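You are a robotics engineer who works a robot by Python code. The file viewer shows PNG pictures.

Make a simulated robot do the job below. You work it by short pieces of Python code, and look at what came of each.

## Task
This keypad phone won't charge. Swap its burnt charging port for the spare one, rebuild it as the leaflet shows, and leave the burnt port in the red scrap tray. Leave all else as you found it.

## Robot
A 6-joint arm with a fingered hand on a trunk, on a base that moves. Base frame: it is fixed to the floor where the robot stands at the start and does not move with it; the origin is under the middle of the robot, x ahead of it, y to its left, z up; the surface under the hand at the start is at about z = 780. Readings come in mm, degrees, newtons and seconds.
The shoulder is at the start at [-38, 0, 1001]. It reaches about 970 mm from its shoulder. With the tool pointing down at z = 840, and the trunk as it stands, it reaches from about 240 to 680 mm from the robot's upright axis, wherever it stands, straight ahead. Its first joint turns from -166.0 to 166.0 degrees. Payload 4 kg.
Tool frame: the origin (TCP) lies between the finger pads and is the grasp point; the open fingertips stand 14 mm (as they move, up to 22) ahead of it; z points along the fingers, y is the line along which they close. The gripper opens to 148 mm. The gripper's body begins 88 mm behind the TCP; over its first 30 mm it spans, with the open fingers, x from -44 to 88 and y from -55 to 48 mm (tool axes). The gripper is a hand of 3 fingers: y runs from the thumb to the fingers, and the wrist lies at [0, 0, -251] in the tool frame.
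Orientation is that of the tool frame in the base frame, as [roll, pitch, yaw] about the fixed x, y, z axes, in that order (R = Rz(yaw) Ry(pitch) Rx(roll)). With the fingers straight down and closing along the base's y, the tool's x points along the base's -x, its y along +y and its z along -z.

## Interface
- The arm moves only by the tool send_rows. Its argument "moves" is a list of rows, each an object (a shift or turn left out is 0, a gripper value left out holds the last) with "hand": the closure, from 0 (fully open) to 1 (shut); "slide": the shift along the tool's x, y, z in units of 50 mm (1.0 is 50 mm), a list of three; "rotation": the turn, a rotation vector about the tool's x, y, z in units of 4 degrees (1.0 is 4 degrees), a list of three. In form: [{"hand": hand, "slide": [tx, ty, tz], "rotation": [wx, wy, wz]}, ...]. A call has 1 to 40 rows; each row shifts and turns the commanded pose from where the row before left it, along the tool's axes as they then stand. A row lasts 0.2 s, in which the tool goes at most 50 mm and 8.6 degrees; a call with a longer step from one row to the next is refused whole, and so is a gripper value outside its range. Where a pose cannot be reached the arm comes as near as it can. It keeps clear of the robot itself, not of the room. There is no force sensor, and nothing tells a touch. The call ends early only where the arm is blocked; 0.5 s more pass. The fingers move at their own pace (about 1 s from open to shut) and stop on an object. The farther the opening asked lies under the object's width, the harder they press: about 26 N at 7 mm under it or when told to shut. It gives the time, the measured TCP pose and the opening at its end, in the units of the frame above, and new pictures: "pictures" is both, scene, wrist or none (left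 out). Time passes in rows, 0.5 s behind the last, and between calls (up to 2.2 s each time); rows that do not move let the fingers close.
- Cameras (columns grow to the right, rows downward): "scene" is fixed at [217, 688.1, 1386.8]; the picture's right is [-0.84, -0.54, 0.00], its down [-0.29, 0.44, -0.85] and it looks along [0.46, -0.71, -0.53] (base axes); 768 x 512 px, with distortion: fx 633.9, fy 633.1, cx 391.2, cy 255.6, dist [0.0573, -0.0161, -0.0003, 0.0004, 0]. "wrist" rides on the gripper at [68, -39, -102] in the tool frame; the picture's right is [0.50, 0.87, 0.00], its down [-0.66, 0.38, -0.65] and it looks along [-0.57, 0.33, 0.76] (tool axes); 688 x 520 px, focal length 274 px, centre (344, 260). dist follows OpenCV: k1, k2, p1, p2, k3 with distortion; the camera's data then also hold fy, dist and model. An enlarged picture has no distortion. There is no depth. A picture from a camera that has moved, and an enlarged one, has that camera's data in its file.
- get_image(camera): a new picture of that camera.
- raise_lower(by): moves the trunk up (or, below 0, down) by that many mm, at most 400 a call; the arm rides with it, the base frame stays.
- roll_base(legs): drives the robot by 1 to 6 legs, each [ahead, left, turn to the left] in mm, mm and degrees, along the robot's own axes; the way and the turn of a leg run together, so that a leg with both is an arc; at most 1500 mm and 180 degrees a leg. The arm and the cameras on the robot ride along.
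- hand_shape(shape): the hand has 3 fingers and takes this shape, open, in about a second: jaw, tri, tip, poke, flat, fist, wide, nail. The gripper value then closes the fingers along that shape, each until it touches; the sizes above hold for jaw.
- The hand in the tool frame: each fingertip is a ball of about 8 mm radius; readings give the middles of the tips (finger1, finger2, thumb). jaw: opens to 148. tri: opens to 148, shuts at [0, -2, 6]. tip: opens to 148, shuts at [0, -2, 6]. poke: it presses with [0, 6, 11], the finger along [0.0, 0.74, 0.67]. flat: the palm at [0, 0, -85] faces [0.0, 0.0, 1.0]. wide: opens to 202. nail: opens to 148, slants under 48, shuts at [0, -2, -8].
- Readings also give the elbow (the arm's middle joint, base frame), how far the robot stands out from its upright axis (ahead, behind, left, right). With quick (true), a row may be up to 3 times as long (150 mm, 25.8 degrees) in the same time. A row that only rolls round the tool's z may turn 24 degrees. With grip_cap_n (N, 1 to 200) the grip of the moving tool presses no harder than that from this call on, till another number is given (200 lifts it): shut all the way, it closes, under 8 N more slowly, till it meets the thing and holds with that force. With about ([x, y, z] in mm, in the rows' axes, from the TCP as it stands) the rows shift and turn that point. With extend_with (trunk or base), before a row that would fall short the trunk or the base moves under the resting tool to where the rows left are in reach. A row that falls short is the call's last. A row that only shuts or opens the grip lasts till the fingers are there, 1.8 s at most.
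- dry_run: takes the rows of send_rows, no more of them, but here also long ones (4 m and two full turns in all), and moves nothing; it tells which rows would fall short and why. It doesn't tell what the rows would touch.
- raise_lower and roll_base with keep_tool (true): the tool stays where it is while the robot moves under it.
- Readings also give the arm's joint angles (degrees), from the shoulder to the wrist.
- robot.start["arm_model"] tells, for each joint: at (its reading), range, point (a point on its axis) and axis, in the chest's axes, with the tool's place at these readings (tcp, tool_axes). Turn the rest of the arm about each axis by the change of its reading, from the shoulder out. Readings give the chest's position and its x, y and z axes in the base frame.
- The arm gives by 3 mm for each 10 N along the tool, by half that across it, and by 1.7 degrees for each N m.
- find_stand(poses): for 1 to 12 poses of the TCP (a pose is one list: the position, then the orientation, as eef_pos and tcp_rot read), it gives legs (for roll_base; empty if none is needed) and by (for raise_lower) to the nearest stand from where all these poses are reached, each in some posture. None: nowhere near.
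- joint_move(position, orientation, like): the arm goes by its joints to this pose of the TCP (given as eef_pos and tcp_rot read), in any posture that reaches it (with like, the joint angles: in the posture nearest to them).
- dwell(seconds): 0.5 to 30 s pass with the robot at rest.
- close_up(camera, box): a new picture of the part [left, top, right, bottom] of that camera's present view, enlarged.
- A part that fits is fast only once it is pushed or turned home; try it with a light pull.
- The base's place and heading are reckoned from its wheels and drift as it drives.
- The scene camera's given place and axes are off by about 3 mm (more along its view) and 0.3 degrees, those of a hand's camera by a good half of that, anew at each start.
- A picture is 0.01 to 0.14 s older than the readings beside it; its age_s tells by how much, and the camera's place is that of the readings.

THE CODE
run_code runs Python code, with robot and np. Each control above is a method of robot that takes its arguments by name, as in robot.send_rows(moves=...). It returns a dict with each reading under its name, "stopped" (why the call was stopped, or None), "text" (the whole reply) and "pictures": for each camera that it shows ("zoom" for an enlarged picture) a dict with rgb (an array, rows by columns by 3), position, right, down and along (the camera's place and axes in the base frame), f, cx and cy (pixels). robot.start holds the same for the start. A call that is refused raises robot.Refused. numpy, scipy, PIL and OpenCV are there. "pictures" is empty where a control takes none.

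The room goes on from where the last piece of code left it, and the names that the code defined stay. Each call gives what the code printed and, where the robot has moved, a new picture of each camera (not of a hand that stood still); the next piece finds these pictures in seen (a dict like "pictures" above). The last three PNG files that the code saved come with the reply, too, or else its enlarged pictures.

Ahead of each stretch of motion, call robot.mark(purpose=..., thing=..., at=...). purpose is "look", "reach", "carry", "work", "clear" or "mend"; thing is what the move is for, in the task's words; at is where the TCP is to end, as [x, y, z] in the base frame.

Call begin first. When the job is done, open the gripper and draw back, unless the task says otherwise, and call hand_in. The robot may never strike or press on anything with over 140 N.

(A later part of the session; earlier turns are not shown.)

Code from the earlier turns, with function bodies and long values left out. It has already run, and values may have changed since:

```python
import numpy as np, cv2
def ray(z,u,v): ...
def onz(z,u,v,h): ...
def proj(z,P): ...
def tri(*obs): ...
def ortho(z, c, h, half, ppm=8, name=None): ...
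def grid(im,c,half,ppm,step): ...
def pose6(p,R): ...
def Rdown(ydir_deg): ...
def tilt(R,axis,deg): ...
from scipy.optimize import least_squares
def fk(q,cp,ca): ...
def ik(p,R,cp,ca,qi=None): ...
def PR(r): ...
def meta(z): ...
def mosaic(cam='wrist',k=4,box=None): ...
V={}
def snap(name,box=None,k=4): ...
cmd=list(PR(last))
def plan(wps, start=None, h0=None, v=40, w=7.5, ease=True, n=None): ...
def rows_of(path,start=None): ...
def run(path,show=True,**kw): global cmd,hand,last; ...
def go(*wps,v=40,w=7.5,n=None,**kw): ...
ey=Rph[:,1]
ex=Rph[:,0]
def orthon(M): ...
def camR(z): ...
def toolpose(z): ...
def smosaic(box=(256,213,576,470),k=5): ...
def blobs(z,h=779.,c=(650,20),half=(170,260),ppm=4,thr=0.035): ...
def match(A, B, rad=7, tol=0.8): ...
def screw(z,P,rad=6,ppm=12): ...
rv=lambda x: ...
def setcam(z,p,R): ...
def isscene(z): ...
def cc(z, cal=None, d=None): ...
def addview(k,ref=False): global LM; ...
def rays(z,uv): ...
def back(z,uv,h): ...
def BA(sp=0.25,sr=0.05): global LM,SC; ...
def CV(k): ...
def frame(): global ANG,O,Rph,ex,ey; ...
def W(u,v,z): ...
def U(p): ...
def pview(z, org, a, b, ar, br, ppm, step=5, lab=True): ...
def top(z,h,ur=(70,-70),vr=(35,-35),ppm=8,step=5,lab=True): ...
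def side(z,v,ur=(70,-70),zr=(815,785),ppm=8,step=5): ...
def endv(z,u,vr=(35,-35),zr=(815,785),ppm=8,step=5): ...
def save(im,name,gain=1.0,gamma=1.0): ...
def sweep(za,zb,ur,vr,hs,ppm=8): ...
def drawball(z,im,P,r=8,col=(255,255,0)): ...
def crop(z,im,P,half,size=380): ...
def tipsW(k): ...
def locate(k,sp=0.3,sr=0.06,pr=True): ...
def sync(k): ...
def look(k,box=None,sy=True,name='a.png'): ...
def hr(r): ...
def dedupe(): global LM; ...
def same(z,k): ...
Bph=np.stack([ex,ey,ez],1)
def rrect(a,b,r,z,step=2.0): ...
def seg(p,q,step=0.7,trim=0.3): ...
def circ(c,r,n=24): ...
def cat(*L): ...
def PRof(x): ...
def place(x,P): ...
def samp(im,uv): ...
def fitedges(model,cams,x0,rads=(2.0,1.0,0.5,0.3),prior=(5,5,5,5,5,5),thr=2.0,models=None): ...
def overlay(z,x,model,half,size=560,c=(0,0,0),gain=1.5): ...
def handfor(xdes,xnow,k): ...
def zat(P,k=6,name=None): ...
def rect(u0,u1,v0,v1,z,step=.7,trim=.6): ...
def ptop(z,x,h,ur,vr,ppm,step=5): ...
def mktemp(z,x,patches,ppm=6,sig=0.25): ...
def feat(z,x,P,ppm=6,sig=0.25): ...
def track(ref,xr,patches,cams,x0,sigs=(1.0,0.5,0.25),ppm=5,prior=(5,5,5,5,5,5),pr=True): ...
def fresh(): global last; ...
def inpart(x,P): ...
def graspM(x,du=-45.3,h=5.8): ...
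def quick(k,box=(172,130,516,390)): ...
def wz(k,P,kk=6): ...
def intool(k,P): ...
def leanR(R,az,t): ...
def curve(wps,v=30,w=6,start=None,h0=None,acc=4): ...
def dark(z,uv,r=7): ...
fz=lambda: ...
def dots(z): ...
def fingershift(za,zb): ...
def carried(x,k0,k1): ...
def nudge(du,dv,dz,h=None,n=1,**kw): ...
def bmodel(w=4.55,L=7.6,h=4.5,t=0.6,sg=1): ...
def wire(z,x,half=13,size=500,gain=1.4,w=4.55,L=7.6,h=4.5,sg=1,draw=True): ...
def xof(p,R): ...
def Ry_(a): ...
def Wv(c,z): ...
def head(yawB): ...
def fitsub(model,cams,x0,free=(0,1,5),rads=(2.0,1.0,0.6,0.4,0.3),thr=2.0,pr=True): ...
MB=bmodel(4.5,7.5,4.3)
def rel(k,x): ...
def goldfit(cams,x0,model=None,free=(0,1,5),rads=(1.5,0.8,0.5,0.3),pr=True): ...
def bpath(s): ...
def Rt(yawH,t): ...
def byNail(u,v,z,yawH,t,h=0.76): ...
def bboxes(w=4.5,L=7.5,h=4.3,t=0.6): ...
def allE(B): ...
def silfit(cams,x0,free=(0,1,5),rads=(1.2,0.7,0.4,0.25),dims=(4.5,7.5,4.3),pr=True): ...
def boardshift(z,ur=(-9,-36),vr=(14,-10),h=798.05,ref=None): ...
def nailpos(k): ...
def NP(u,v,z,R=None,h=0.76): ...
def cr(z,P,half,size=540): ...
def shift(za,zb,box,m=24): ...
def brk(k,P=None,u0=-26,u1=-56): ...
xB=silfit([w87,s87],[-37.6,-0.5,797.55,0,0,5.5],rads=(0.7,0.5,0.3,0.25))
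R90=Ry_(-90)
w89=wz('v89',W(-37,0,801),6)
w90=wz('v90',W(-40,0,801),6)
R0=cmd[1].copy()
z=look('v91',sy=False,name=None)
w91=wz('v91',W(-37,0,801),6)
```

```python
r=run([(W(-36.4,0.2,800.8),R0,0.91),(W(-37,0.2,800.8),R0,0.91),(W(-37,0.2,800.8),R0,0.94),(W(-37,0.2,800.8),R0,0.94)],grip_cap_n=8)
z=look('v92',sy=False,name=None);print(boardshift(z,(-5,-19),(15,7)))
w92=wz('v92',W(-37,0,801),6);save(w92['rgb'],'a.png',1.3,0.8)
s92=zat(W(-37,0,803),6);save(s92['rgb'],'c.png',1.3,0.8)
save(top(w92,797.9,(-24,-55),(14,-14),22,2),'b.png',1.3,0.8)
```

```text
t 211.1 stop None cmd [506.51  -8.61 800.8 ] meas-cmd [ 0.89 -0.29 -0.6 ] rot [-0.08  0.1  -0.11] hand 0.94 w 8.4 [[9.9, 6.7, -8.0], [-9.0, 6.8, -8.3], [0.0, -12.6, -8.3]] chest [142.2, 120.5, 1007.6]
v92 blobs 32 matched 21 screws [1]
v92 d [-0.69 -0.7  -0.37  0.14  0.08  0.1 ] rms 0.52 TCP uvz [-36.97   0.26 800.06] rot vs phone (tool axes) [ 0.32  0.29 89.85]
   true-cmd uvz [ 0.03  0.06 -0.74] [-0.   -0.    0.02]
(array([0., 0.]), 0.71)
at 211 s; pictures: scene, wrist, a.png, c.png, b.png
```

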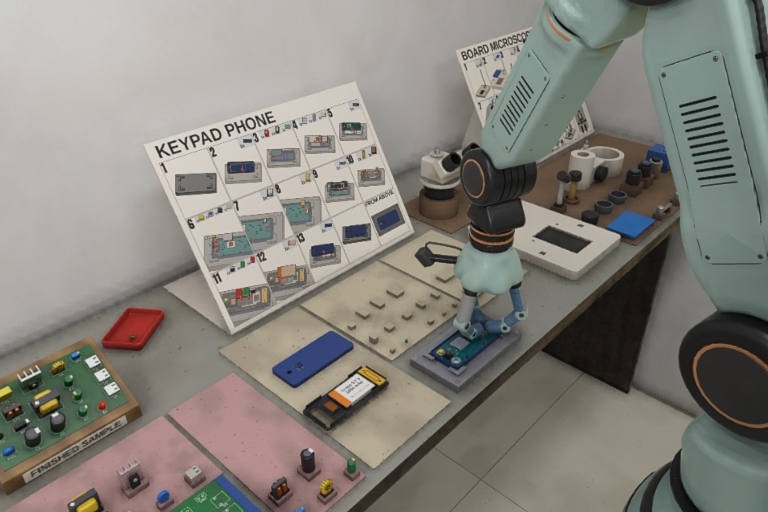

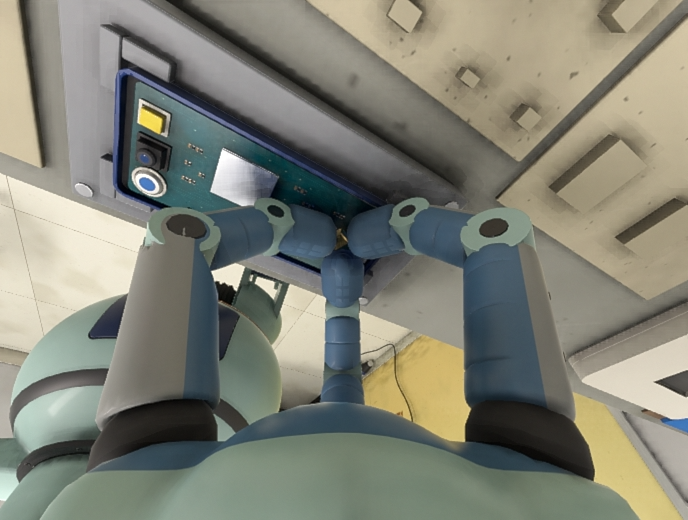

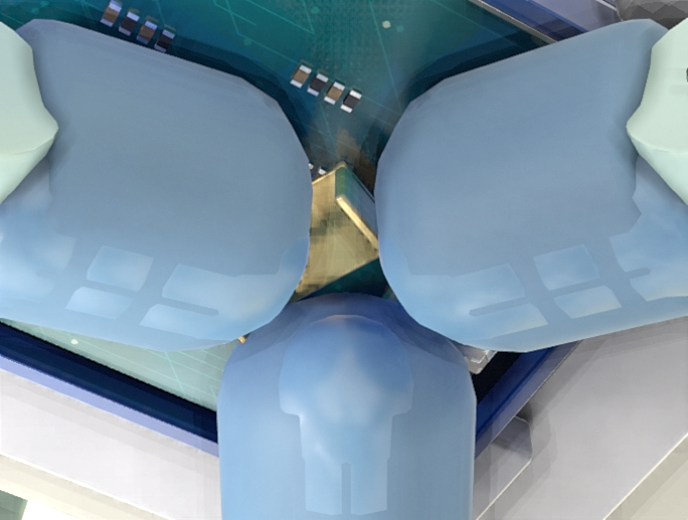

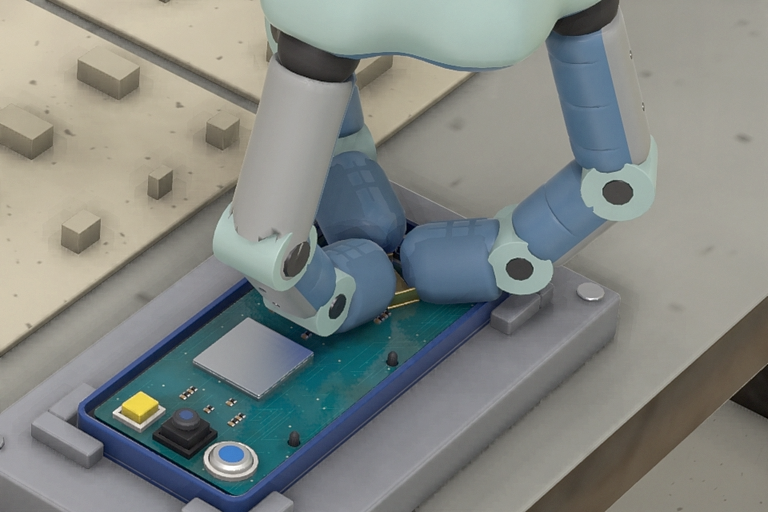

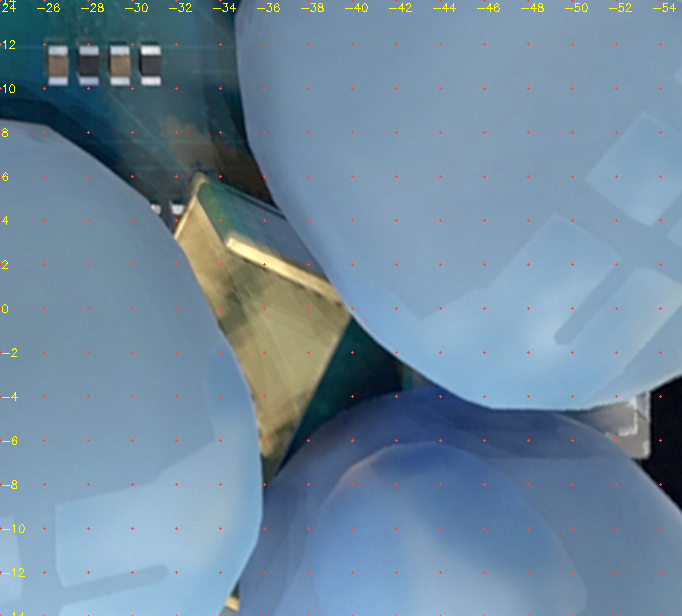

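```python
xB=silfit([w92,s92],[-33.6,-2.7,797.55,0,0,-28.],rads=(1.0,0.6,0.4,0.25))
save(np.hstack([wire(z,xB,size=500,w=4.5,L=7.5,h=4.3) for z in (w92,s92)]),'a.png')
rel('v92',xB)
print([U(p).round(1) for p in place(xB,[(4.5,-7.5,0),(4.5,7.5,0),(-4.5,7.5,0),(-4.5,-7.5,0)])])
```

```text
fit [-33.65  -2.79 797.55   0.     0.   -27.32] inliers 99 / 107
f1 r 12.0 [(-12.0, 5.5), (3.0, 6.2), (3.4, -2.8), (-11.6, -3.5)]
f2 r 11.3 [(1.2, -13.2), (-6.8, -0.5), (0.7, 4.3), (8.8, -8.3)]
th r 12.6 [(10.8, 7.6), (3.8, -5.7), (-4.1, -1.5), (2.8, 11.8)]
[array([-26.2,  -7.4, 797.6]), array([-33.1,   5.9, 797.6]), array([-41.1,   1.8, 797.6]), array([-34.2, -11.5, 797.6])]
at 211 s; pictures: a.png
```

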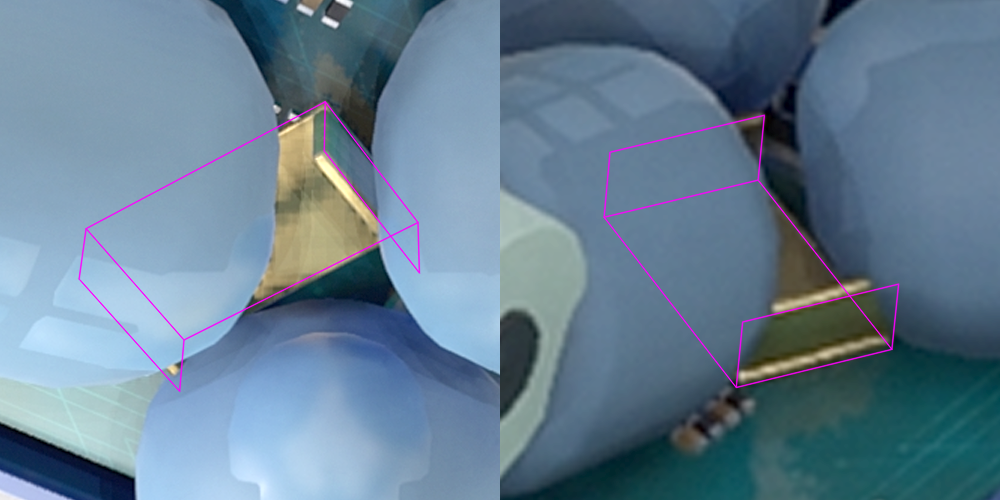

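```python
sync('v92')
yB=xB[5];xh=np.array([np.cos(np.radians(yB)),-np.sin(np.radians(yB))]);c0=xB[:2].copy();print(xh)
RV=Ry_(yB-90)
T0=c0+1.9*xh;T1=np.array([-19.5,1.0])
robot.mark(purpose='mend',thing='brass bracket: draw it to the open board, to grip it there',at=[float(a) for a in Wv(T1,801.3)])
path=[(cmd[0]+[0,0,2],cmd[1],0.94),(cmd[0]+[0,0,4.2],cmd[1],0.93)]
path+=plan([(Wv(T0,804.0),RV,0.88)],start=path[-1][:2],h0=0.9,w=8)
path+=[(Wv(T0,802.7),RV,0.88),(Wv(T0,801.9),RV,0.88),(Wv(T0,801.9),RV,0.91)]
for f,z_ in ((.15,801.9),(.35,801.6),(.6,801.3),(.85,801.3),(1,801.3)): path.append((Wv(T0+(T1-T0)*f,z_),RV,0.91))
r=run(path,grip_cap_n=10)
z=look('v93',sy=False,name=None);print(boardshift(z,(-27,-36),(6,-3)))
w93=wz('v93',Wv(T1,801),5);save(w93['rgb'],'a.png',1.3,0.8)
s93=zat(Wv(T1,803),6);save(s93['rgb'],'c.png',1.3,0.8)
```

```text
[0.89 0.46]
t 214.8 stop None cmd [510.21   8.52 801.3 ] meas-cmd [1.79 0.28 1.1 ] rot [-0.46  0.22 -0.01] hand 0.91 w 13.6 [[12.3, 7.4, -7.8], [-14.2, 7.3, -7.0], [0.1, -14.5, -7.3]] chest [142.0, 120.4, 1007.6]
v93 blobs 18 matched 13 screws [0, 2, 3]
v93 d [-0.06 -0.01 -1.78  0.04  0.02  0.08] rms 0.79 TCP uvz [-19.62   1.19 801.5 ] rot vs phone (tool axes) [ -0.34  -0.4  117.27]
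   true-cmd uvz [-0.12  0.19  0.2 ] [-0.43  0.07 -0.06]
(array([0.08, 2.58]), 0.17)
at 217 s; pictures: scene, wrist, a.png, c.png
```

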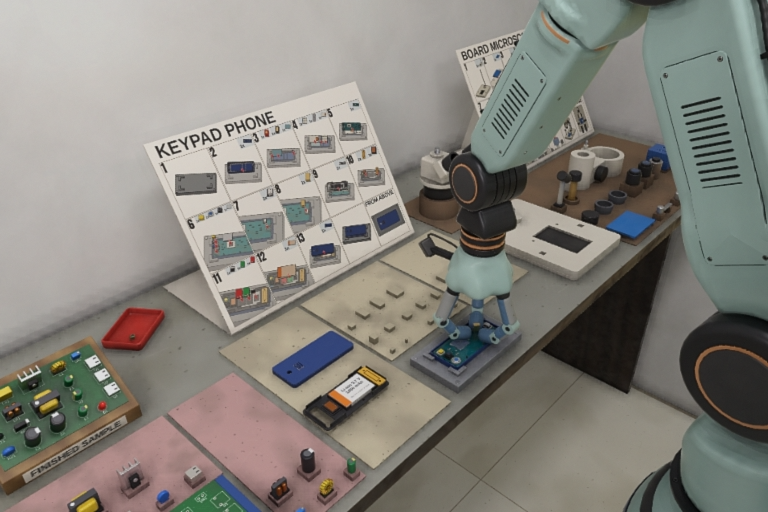

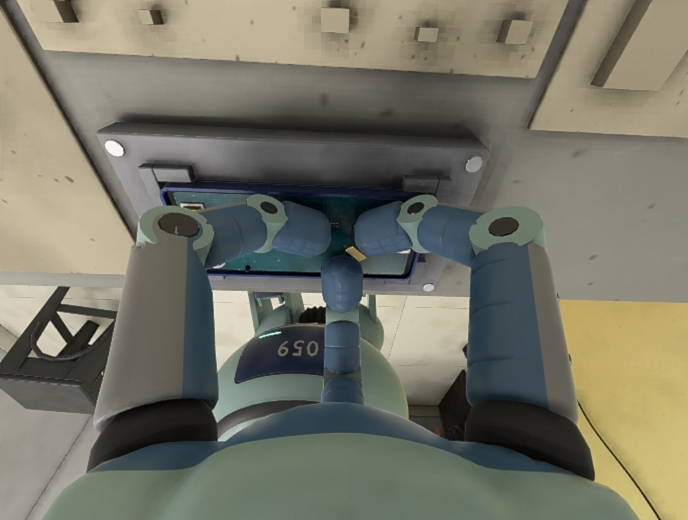

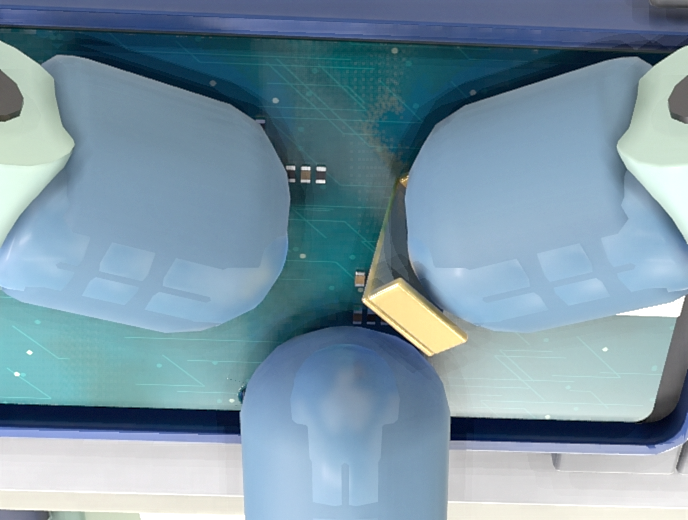

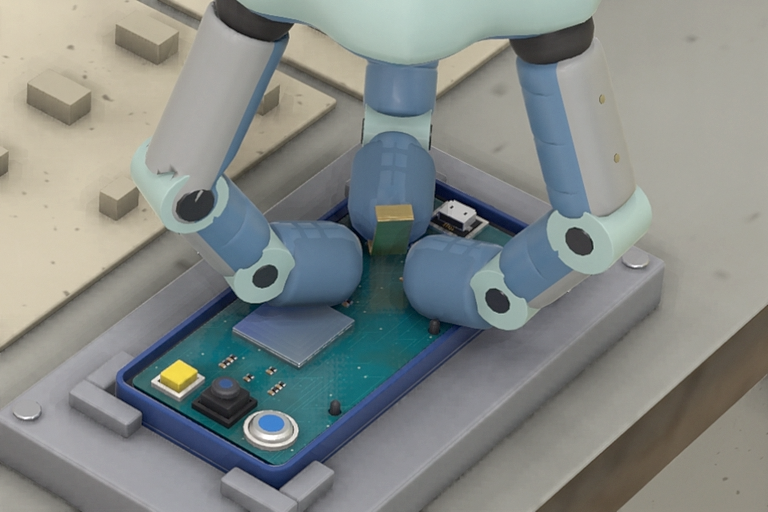

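```python
w93z=wz('v93',W(-27,3,806),6)
def xfrom(p,cols):
    # cols: world directions of the part's x, y, z axes
    M=np.array(cols).T@Bph;  # part coords -> world: place uses R@Bph.T? check below
    return p,M
print(Bph)
# corners of the upper leg's outer face in both pictures
obs=[((363,299),(377,221)),((399,278),None),((468,336),None),((430,357),(413,219))]
for a,b in obs:
    if b: p,res=tri((w93,*a),(s93,*b));print(U(p),res)
for a,b in [((399,278),(376,206)),((468,336),(411,204)),((403,181),(371,252))]:
    p,res=tri((w93,*a),(s93,*b));print(U(p),res)
save(np.hstack([cr(w93z,W(-26,3,806),13),cr(s93,W(-26,3,806),13)]),'a.png',1.3,0.8)
print([U(t).round(1) for t in tipsW('v93')])
```

```text
[[ 0.17  0.99  0.  ]
 [ 0.99 -0.17  0.  ]
 [ 0.    0.    1.  ]]
[-20.6    5.22 811.54] [0.08 0.08]
[-26.9   -0.96 811.8 ] [0.12 0.12]
[-23.71   8.21 812.59] [0.23 0.23]
[-30.09   2.24 812.73] [0.11 0.11]
[-24.29   8.53 798.06] [0.12 0.12]
[array([-31.8,   8.8, 809.4]), array([-19.6, -14.8, 808.5]), array([ -6.7,   7.9, 808.7])]
at 217 s; pictures: a.png
```

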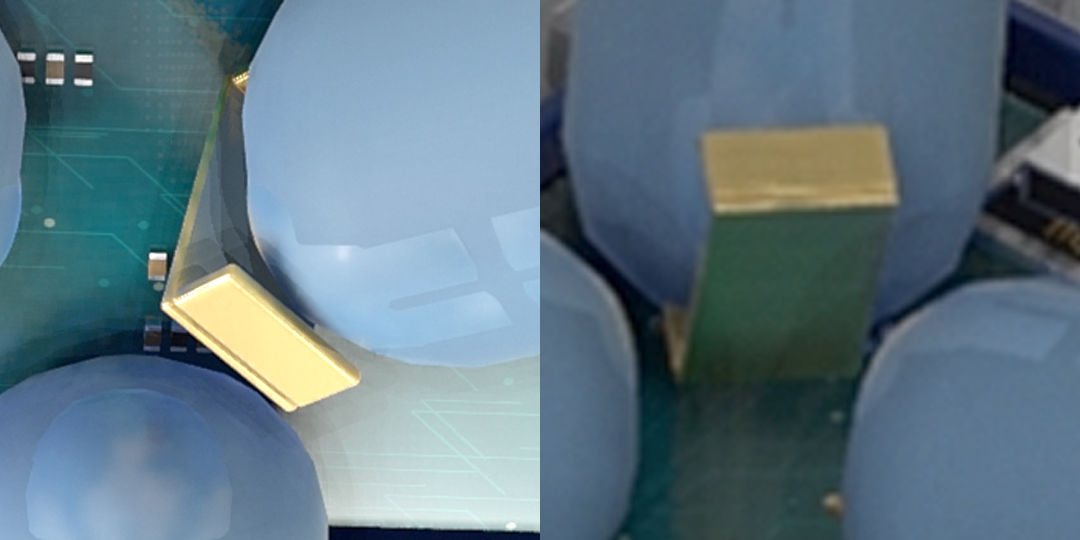

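```python
def xfromaxes(c,X,Y,Z):
    # axes given in uvz
    Mw=Bph@np.array([X,Y,Z],float).T;R=Mw@Bph.T
    if np.linalg.det(R)<0: Mw[:,0]*=-1;R=Mw@Bph.T
    Uu,_,Vt=np.linalg.svd(R);R=Uu@Vt
    return xof(W(*c),R)
X=np.array([6.35,6.1,-0.2]);X/=np.linalg.norm(X);Z=np.array([-3.15,3.1,1.0]);Z-=X*(Z@X);Z/=np.linalg.norm(Z);Y=np.cross(Z,X);Y*=np.sign(Y[2])
xU=xfromaxes(np.array([-23.75,2.1,811.65])-7.5*Y,X,Y,Z)
xU=fitsub(MB,[w93z,s93],xU,free=range(6),rads=(0.6,0.4,0.3))
cs=[(4.5,-7.5,0),(-4.5,-7.5,0),(4.5,7.5,0),(-4.5,7.5,0),(4.5,-7.5,4.3),(-4.5,-7.5,4.3),(4.5,7.5,4.3),(-4.5,7.5,4.3)]
print(np.array([U(p).round(1) for p in place(xU,cs)]))
w93b=wz('v93',W(-27,3,806),6);s93b=zat(Wv(T1,803),6)
save(np.vstack([np.hstack([wire(z,xU,size=480,w=4.5,L=7.5,h=4.3) for z in (w93z,s93)]),np.hstack([wire(z,xU,size=480,w=4.5,L=7.5,h=4.3,draw=False) for z in (w93b,s93b)])]),'a.png')
print([inpart(xU,t).round(1) for t in tipsW('v93')])
```

```text
fit [-24.78   3.33 804.69 -37.25  88.45 109.06] inliers 213 / 286
[[-29.    1.2 797.3]
 [-22.7   7.6 797.4]
 [-26.9  -1.  812. ]
 [-20.5   5.4 812. ]
 [-32.    4.2 798.2]
 [-25.7  10.6 798.2]
 [-29.9   2.  812.9]
 [-23.5   8.4 812.9]]
[array([[1. , 2.8, 9.6]]), array([[  9.2,   7.2, -15.3]]), array([[-16. ,   5.8,  -8.6]])]
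at 217 s; pictures: a.png
```

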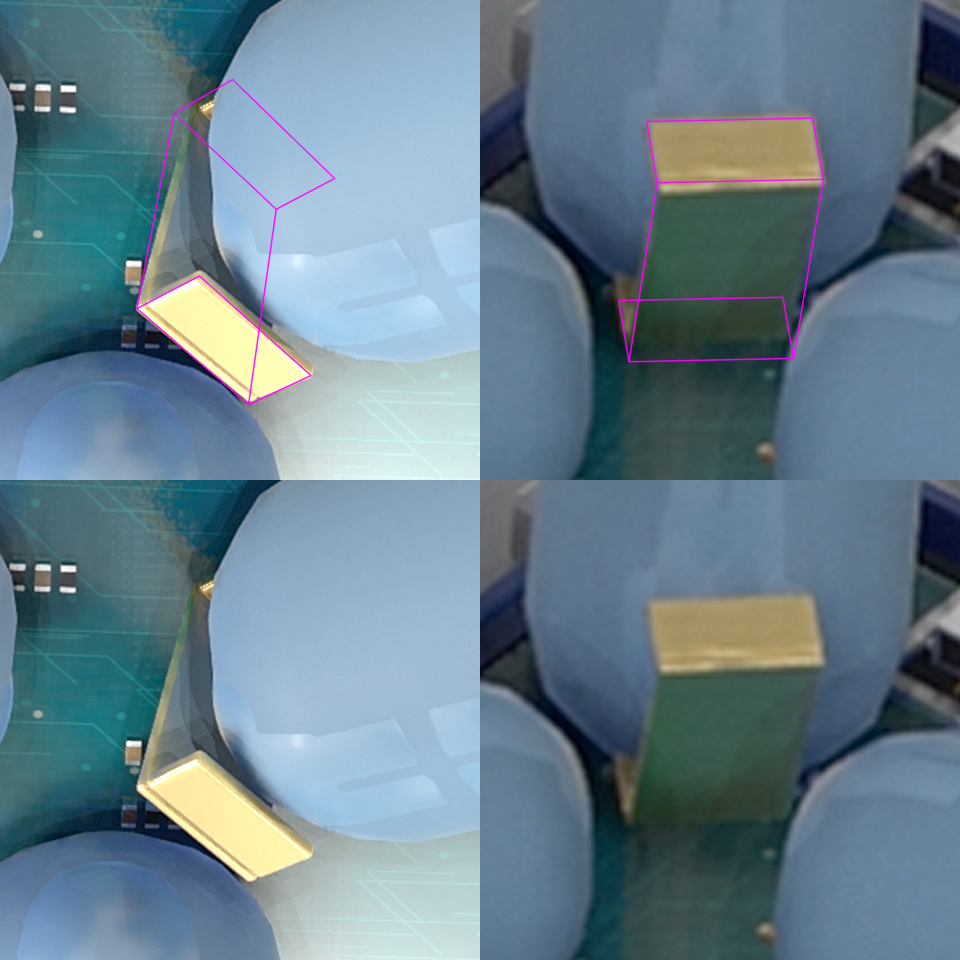

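```python
e1=cmd[1]@np.array([np.sin(np.radians(60)),0.5,0]);piv=cmd[0]+9.2*e1
def about(p,R,piv,D): return piv+D@(p-piv),D@R
robot.mark(purpose='mend',thing='brass bracket: hold it standing between the fingertips',at=[float(a) for a in about(cmd[0],cmd[1],piv,rv([0,0,11.5]))[0]])
path=[(*about(cmd[0],cmd[1],piv,rv([0,0,a])),0.91) for a in (3,8,11.5)]
path+=[(path[-1][0],path[-1][1],0.91)]+[(path[-1][0],path[-1][1],1.0)]*3
r=run(path,grip_cap_n=1.5)
z=look('v94',sy=False,name=None)
w94=wz('v94',W(-22,0,807),6);s94=zat(W(-22,0,805),6)
save(np.hstack([cr(w94,W(-22,0,807),15),cr(s94,W(-22,0,807),15)]),'a.png',1.3,0.8)
```

```text
t 218.8 stop None cmd [508.59   7.63 801.3 ] meas-cmd [0.41 0.97 0.2 ] rot [-0.54  0.26 -0.11] hand 1.0 w 2.8 [[8.5, 5.0, -8.2], [-7.7, 3.8, -8.4], [-0.1, -9.5, -7.4]] chest [142.1, 120.4, 1007.6]
v94 blobs 22 matched 17 screws [0, 2, 3]
v94 d [-0.12 -1.13 -0.5  -0.01  0.06  0.13] rms 0.45 TCP uvz [-20.15  -0.47 800.95] rot vs phone (tool axes) [ -0.3   -0.43 105.88]
   true-cmd uvz [ 0.5  -0.03 -0.35] [-0.45 -0.02  0.05]
at 219 s; pictures: scene, wrist, a.png
```

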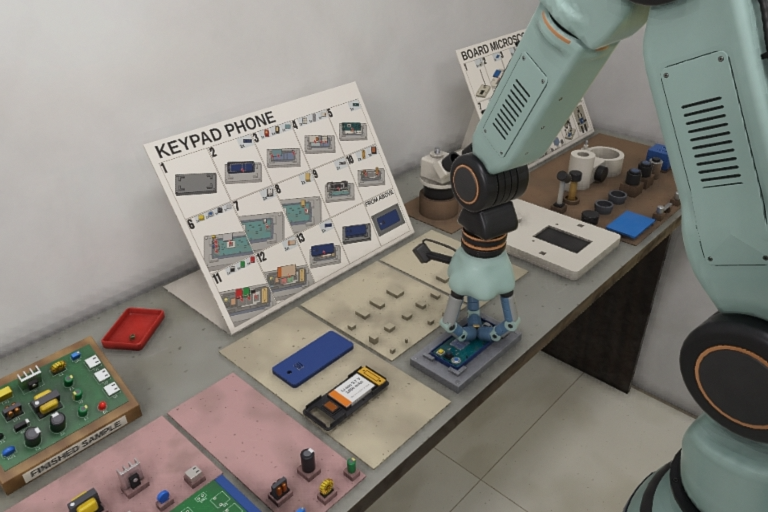

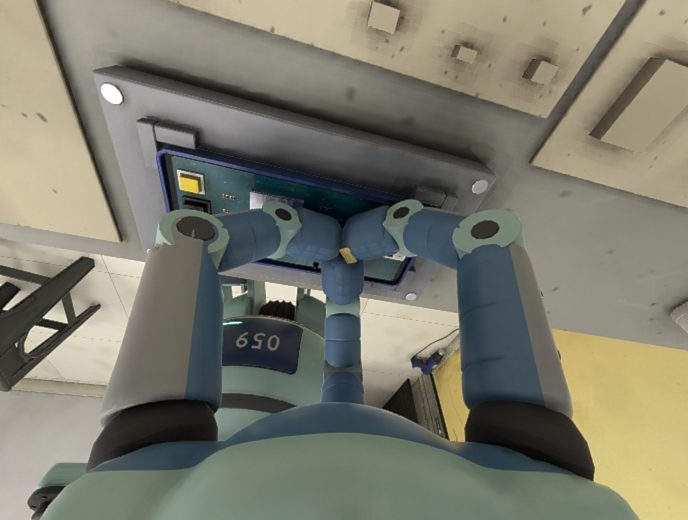

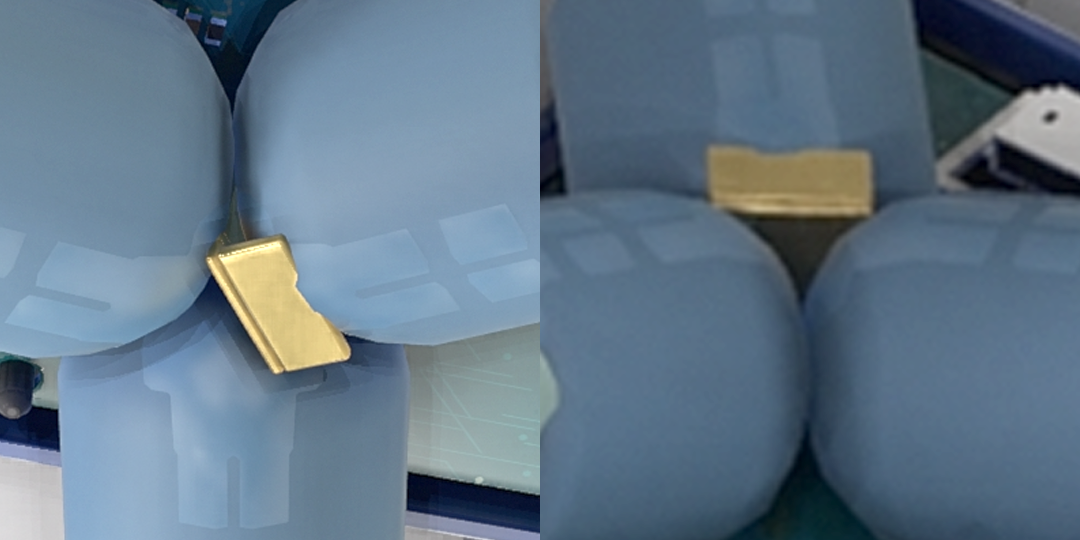

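```python
def uncrop(z,P,half,xy,size=540):
    u,v=proj(z,P)[0];s=half*z['f']/((P-z['position'])@z['along']);k=size/(2*s);return (u+(xy[0]-size/2)/k,v+(xy[1]-size/2)/k)
Pq=W(-22,0,807)
pts=[]
for a,b in [((207,258),(713-540,213)),((278,375),(873-540,215)),((286,234),(708-540,147)),((352,357),(871-540,152))]:
    p,res=tri((w94,*uncrop(w94,Pq,15,a)),(s94,*uncrop(s94,Pq,15,b)));print(U(p),res);pts.append(U(p))
pts=np.array(pts)
X=(pts[0]-pts[1]+pts[2]-pts[3]);X/=np.linalg.norm(X);Z=(pts[2]+pts[3]-pts[0]-pts[1]);print(np.linalg.norm(Z)/2);Z-=X*(Z@X);Z/=np.linalg.norm(Z);Y=np.cross(Z,X);Y*=np.sign(Y[2])
print(X,Y,Z,'facing az',np.degrees(np.arctan2(Z[0],Z[1])),'lean back',np.degrees(np.arcsin(Z[2])))
xU=xfromaxes(pts.mean(0)-2.15*Z-7.4*Y,X,Y,Z)
print(np.array([U(p).round(1) for p in place(xU,cs)]))
print([inpart(xU,t).round(1) for t in tipsW('v94')])
```

```text
[-17.51   3.71 811.66] [0.04 0.04]
[-23.12  -3.12 811.94] [0.09 0.09]
[-21.04   6.82 812.53] [0.08 0.08]
[-26.58  -0.3  812.76] [0.03 0.03]
4.658592475673146
[ 0.62  0.78 -0.03] [ 0.16 -0.09  0.98] [-0.76  0.62  0.18] facing az -51.0634108520782 lean back 10.439324242503499
[[-25.6  -1.7 797.3]
 [-20.    5.3 797.1]
 [-23.2  -3.1 812.1]
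 [-17.6   4.  811.8]
 [-28.9   0.9 798.1]
 [-23.3   8.  797.8]
 [-26.5  -0.4 812.8]
 [-20.9   6.6 812.6]]
[array([[-0.4,  3.2,  8.4]]), array([[ 8. ,  5.6, -5.3]]), array([[-7.3,  5.3, -6.9]])]
at 219 s; pictures: none, as the robot has not moved
```

```python
z94=CV('v94')
base0=place(xU,(0,-7.5,0))[0];print(U(base0))
D=rv([0,0,51.06])
baseT=W(-31,-11.6,base0[2])
pG=baseT+D@(z94['tp']-base0);RG=D@z94['tR'];print(U(pG))
sync('v94');zc0=cmd[0][2]
robot.mark(purpose='mend',thing='brass bracket: stand it in line with the port',at=[float(a) for a in pG])
p0=cmd[0].copy()
st=(p0+[0,0,1.8],cmd[1].copy())
path=[(st[0],st[1],1.0)]+plan([(pG+[0,0,1.8],RG,1.0)],start=st,w=8)+[(pG+[0,0,0.8],RG,1.0),(pG+[0,0,0.1],RG,1.0)]
r=run(path)
z=look('v95',sy=False,name=None);print(boardshift(z,(-5,-19),(15,7)))
Pq=W(-31,-12,807)
w95=wz('v95',Pq,6);s95=zat(Pq,6)
xU95=carried(xU,'v94','v95');print(np.array([U(p).round(1) for p in place(xU95,cs)]))
save(np.hstack([wire(z,xU95,size=540,half=15,w=4.5,L=7.5,h=4.3) for z in (w95,s95)]),'a.png')
```

```text
[-22.79   1.8  797.19]
[-31.11 -15.08 800.95]
t 221.6 stop None cmd [492.42  -0.26 801.05] meas-cmd [ 0.68 -0.94  1.35] rot [ 0.05 -0.22 -0.12] hand 1.0 w 2.9 [[7.7, 3.5, -8.3], [-7.8, 4.5, -8.5], [-0.1, -9.5, -7.4]] chest [142.2, 120.5, 1007.6]
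v95 blobs 62 matched 43 screws []
v95 d [-0.19 -0.66  0.5   0.03  0.02 -0.01] rms 0.2 TCP uvz [-31.46 -14.48 801.33] rot vs phone (tool axes) [-0.57  0.02 54.92]
   true-cmd uvz [-0.34  0.61  0.28] [-0.03  0.28  0.1 ]
(array([0., 0.]), 0.94)
[[-35.8 -11.  797.7]
 [-26.8 -10.9 797.5]
 [-35.4 -13.8 812.4]
 [-26.4 -13.7 812.2]
 [-35.8  -6.8 798.5]
 [-26.9  -6.7 798.3]
 [-35.4  -9.6 813.2]
 [-26.4  -9.5 813. ]]
at 222 s; pictures: scene, wrist, a.png
```

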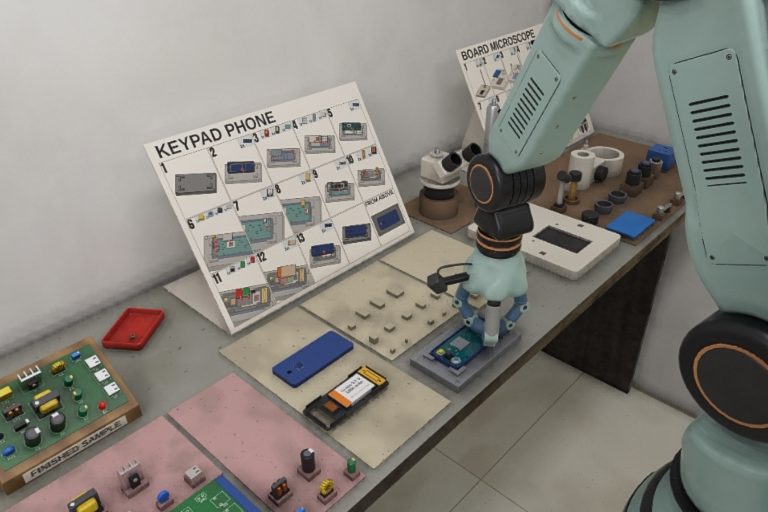

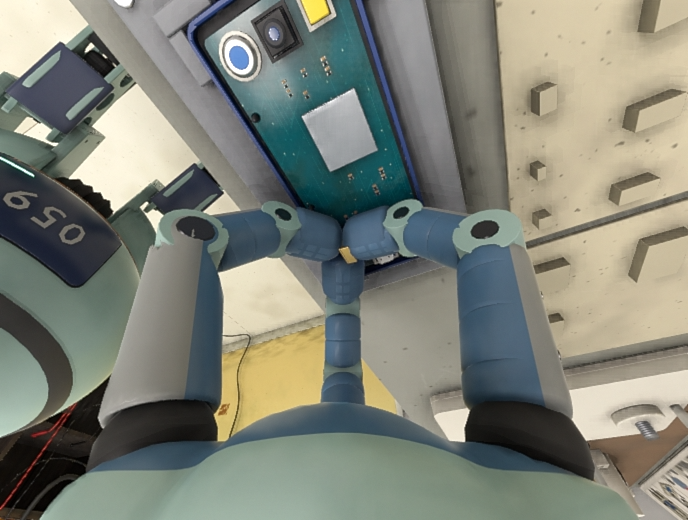

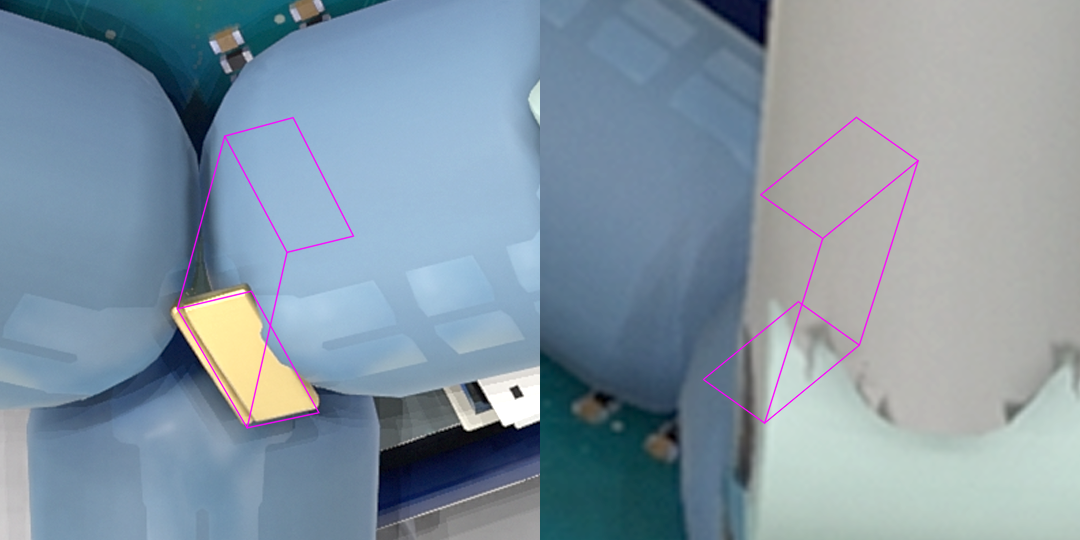

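```python
sync('v95');p0=cmd[0].copy();R0=cmd[1].copy();R60=rv([0,0,-5])@R0
robot.mark(purpose='mend',thing='brass bracket: tip it over onto its feet',at=[float(a) for a in p0+9.7*ey+[0,0,4.4]])
path=[(p0+1.2*ey,rv([0,0,-2.5])@R0,0.957),(p0+3.0*ey+[0,0,0.4],R60,0.957),(p0+5*ey+[0,0,1.6],R60,0.957),(p0+6.8*ey+[0,0,2.8],R60,0.957),(p0+8.4*ey+[0,0,3.7],R60,0.957),(p0+9.7*ey+[0,0,4.4],R60,0.957)]
r=run(path,grip_cap_n=6)
z=look('v96',sy=False,name=None)
Pq=W(-31,-2,805)
w96=wz('v96',Pq,6);s96=zat(Pq,6)
save(np.hstack([cr(w96,Pq,17),cr(s96,Pq,22)]),'a.png',1.4,0.8)
```

```text
t 223.1 stop None cmd [502.52  -2.31 805.73] meas-cmd [ 1.18  0.81 -0.33] rot [-0.05  0.05  0.18] hand 0.957 w 6.5 [[9.7, 5.0, -8.0], [-10.6, 4.4, -7.8], [-0.4, -11.1, -7.8]] chest [142.2, 120.4, 1007.6]
v96 blobs 55 matched 41 screws [1]
v96 d [ 0.83 -0.22 -0.54  0.01 -0.08  0.11] rms 0.35 TCP uvz [-31.46  -4.81 805.31] rot vs phone (tool axes) [-0.54  0.03 59.79]
   true-cmd uvz [-0.01 -0.04 -0.42] [ 0.04  0.02 -0.12]
at 223 s; pictures: scene, wrist, a.png
```

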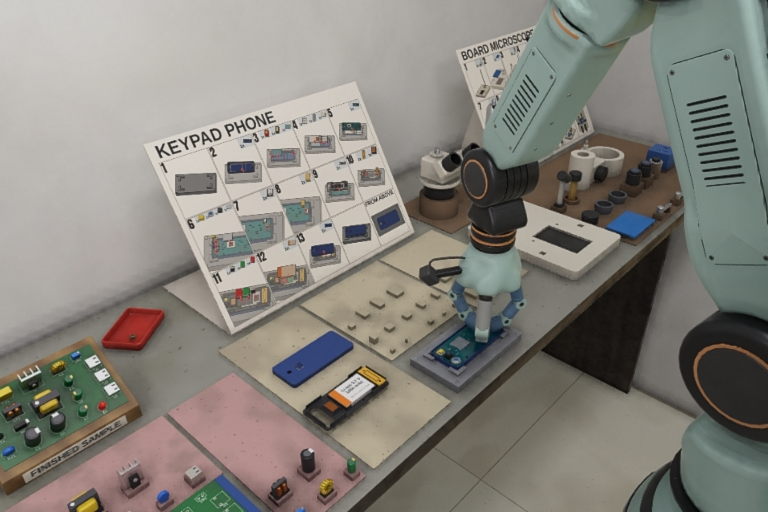

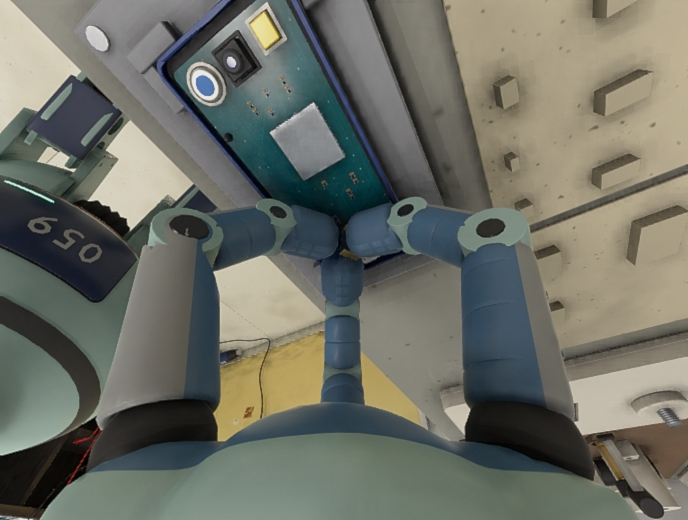

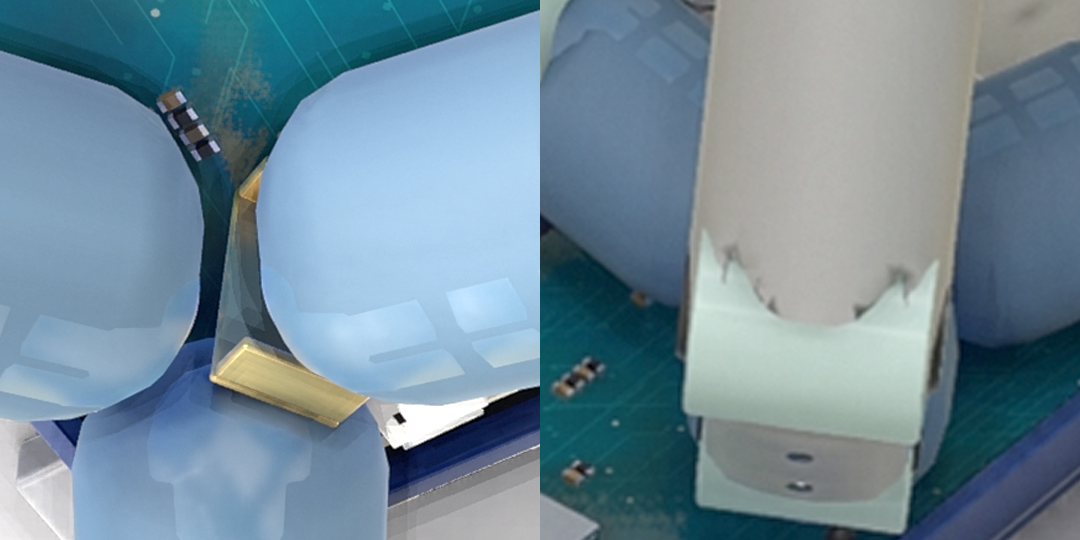

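```python
save(cr(w96,Pq,13,900),'a.png',1.4,0.8)
def pnp(z,pairs,x0,floor=True):
    def f(x):
        res=[(proj(z,place(x,P))[0]-np.array(q))/3 for P,q in pairs]
        zs=place(x,cs)[:,2]
        return np.r_[np.concatenate(res),(zs.min()-797.55)*(3 if floor else 0)]
    s=least_squares(f,x0);print('res',s.fun.round(1));return s.x
print(np.array([U(p).round(1) for p in place(xU95,cs)]))
uc=lambda xy:uncrop(w96,Pq,17,xy)
# which sign of x is the +u side
sx=-1 if U(place(xU95,(4.5,0,0))[0])[0]<U(place(xU95,(-4.5,0,0))[0])[0] else 1
prs=[((sx*4.4,7.4,0.1),uc((210,379))),((-sx*4.4,7.4,0.1),uc((335,426))),((sx*4.4,7.4,4.3),uc((246,339))),((-sx*4.4,7.4,4.3),uc((372,396))),((sx*4.4,-7.4,0.1),uc((236,190)))]
p_,R_=PRof(xU95)
for yw in (0,30):
  for ln in (-10,20):
    x0=xof(p_+8*ey,rv([0,0,yw])@rv(ln*ex)@R_)
    x=pnp(w96,prs,x0);P_=np.array([U(p) for p in place(x,cs)]);Zax=P_[4]-P_[0];Xax=P_[0]-P_[1]
    print('az',np.degrees(np.arctan2(Zax[0],Zax[1])).round(1),'lean back',np.degrees(np.arcsin(Zax[2]/4.3)).round(1),'roll',np.degrees(np.arcsin(Xax[2]/9)).round(1))
print(P_.round(1));xU96=x
print([inpart(xU96,t).round(1) for t in tipsW('v96')],[U(t).round(1) for t in tipsW('v96')])
```

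```text
[[-35.8 -11.  797.7]
 [-26.8 -10.9 797.5]
 [-35.4 -13.8 812.4]
 [-26.4 -13.7 812.2]
 [-35.8  -6.8 798.5]
 [-26.9  -6.7 798.3]
 [-35.4  -9.6 813.2]
 [-26.4  -9.5 813. ]]
res [ 0.6 -0.9 -0.2 -0.1 -0.   1.  -0.4 -0.3  0.   0.4  0.2]
az 29.6 lean back 15.9 roll -2.1
res [ 0.6 -0.9 -0.2 -0.1 -0.   1.  -0.4 -0.3  0.   0.4  0.2]
az 29.6 lean back 15.9 roll -2.1
res [ 0.6 -0.9 -0.2 -0.1 -0.   1.  -0.4 -0.3  0.   0.4  0.2]
az 29.6 lean back 15.9 roll -2.1
res [ 0.6 -0.9 -0.2 -0.1 -0.   1.  -0.4 -0.3  0.   0.4  0.2]
az 29.6 lean back 15.9 roll -2.1
[[-36.6   1.2 797.6]
 [-28.9  -3.3 797.9]
 [-39.2  -2.1 812. ]
 [-31.4  -6.6 812.4]
 [-34.6   4.8 798.8]
 [-26.8   0.3 799.1]
 [-37.1   1.5 813.2]
 [-29.3  -3.  813.5]]
[array([[ 1.4,  5.6, 11.1]]), array([[ 0.8, 10.9, -8.5]]), array([[-14.7,   7.5,   1.1]])] [array([-30.9,   6. , 813.4]), array([-40.6, -11.8, 813.1]), array([-22. , -10.8, 813. ])]
at 223 s; pictures: a.png
```

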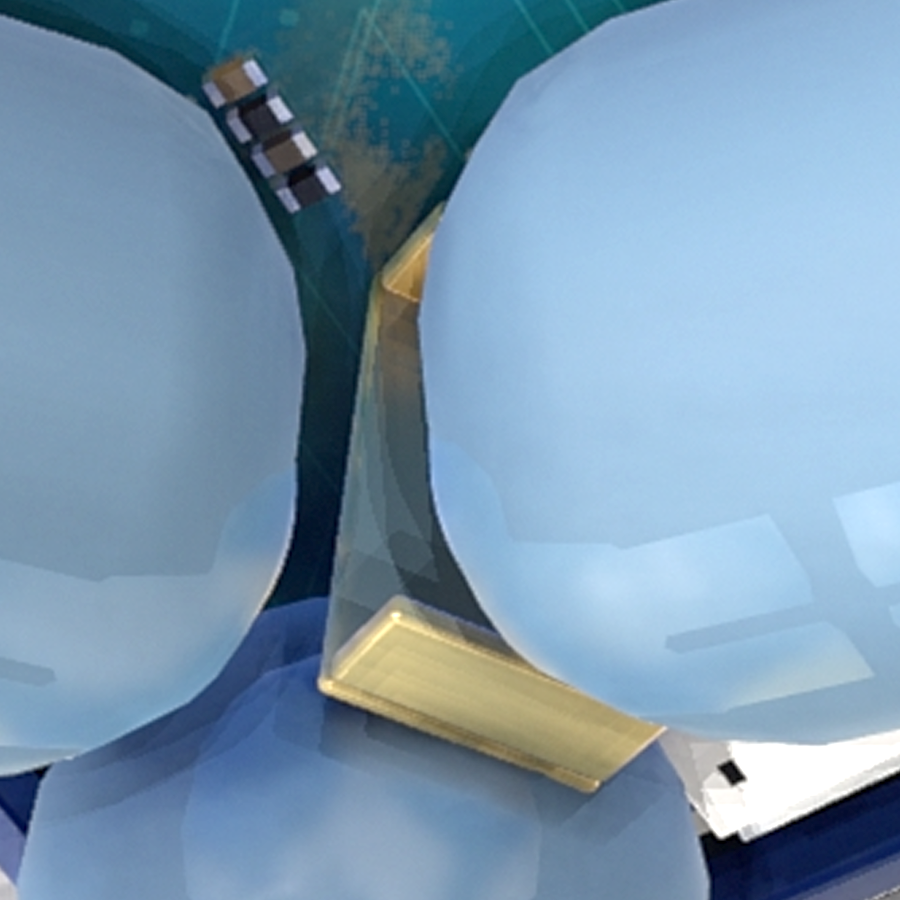

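```python
robot.mark(purpose='mend',thing='brass bracket: hold it again, standing',at=[float(a) for a in cmd[0]])
r=run([(cmd[0],cmd[1],1.0)]*2,grip_cap_n=1.2)
z=look('v97',sy=False,name=None)
w97=wz('v97',Pq,6)
save(np.hstack([cr(w97,Pq,13,540),cr(w96,Pq,13,540)]),'a.png',1.4,0.8)
```

```text
t 224.2 stop None cmd [502.52  -2.31 805.73] meas-cmd [ 1.08  0.81 -0.13] rot [-0.05  0.05  0.18] hand 1.0 w 1.4 [[8.6, 4.1, -7.3], [-8.0, 3.9, -8.7], [-0.3, -9.0, -8.6]] chest [142.2, 120.5, 1007.6]
v97 blobs 56 matched 40 screws [1]
v97 d [ 0.69 -0.26 -0.56  0.01 -0.09  0.11] rms 0.33 TCP uvz [-31.43  -4.93 805.48] rot vs phone (tool axes) [-0.55  0.03 59.78]
   true-cmd uvz [ 0.02 -0.16 -0.25] [ 0.03  0.02 -0.14]
at 224 s; pictures: scene, wrist, a.png
```

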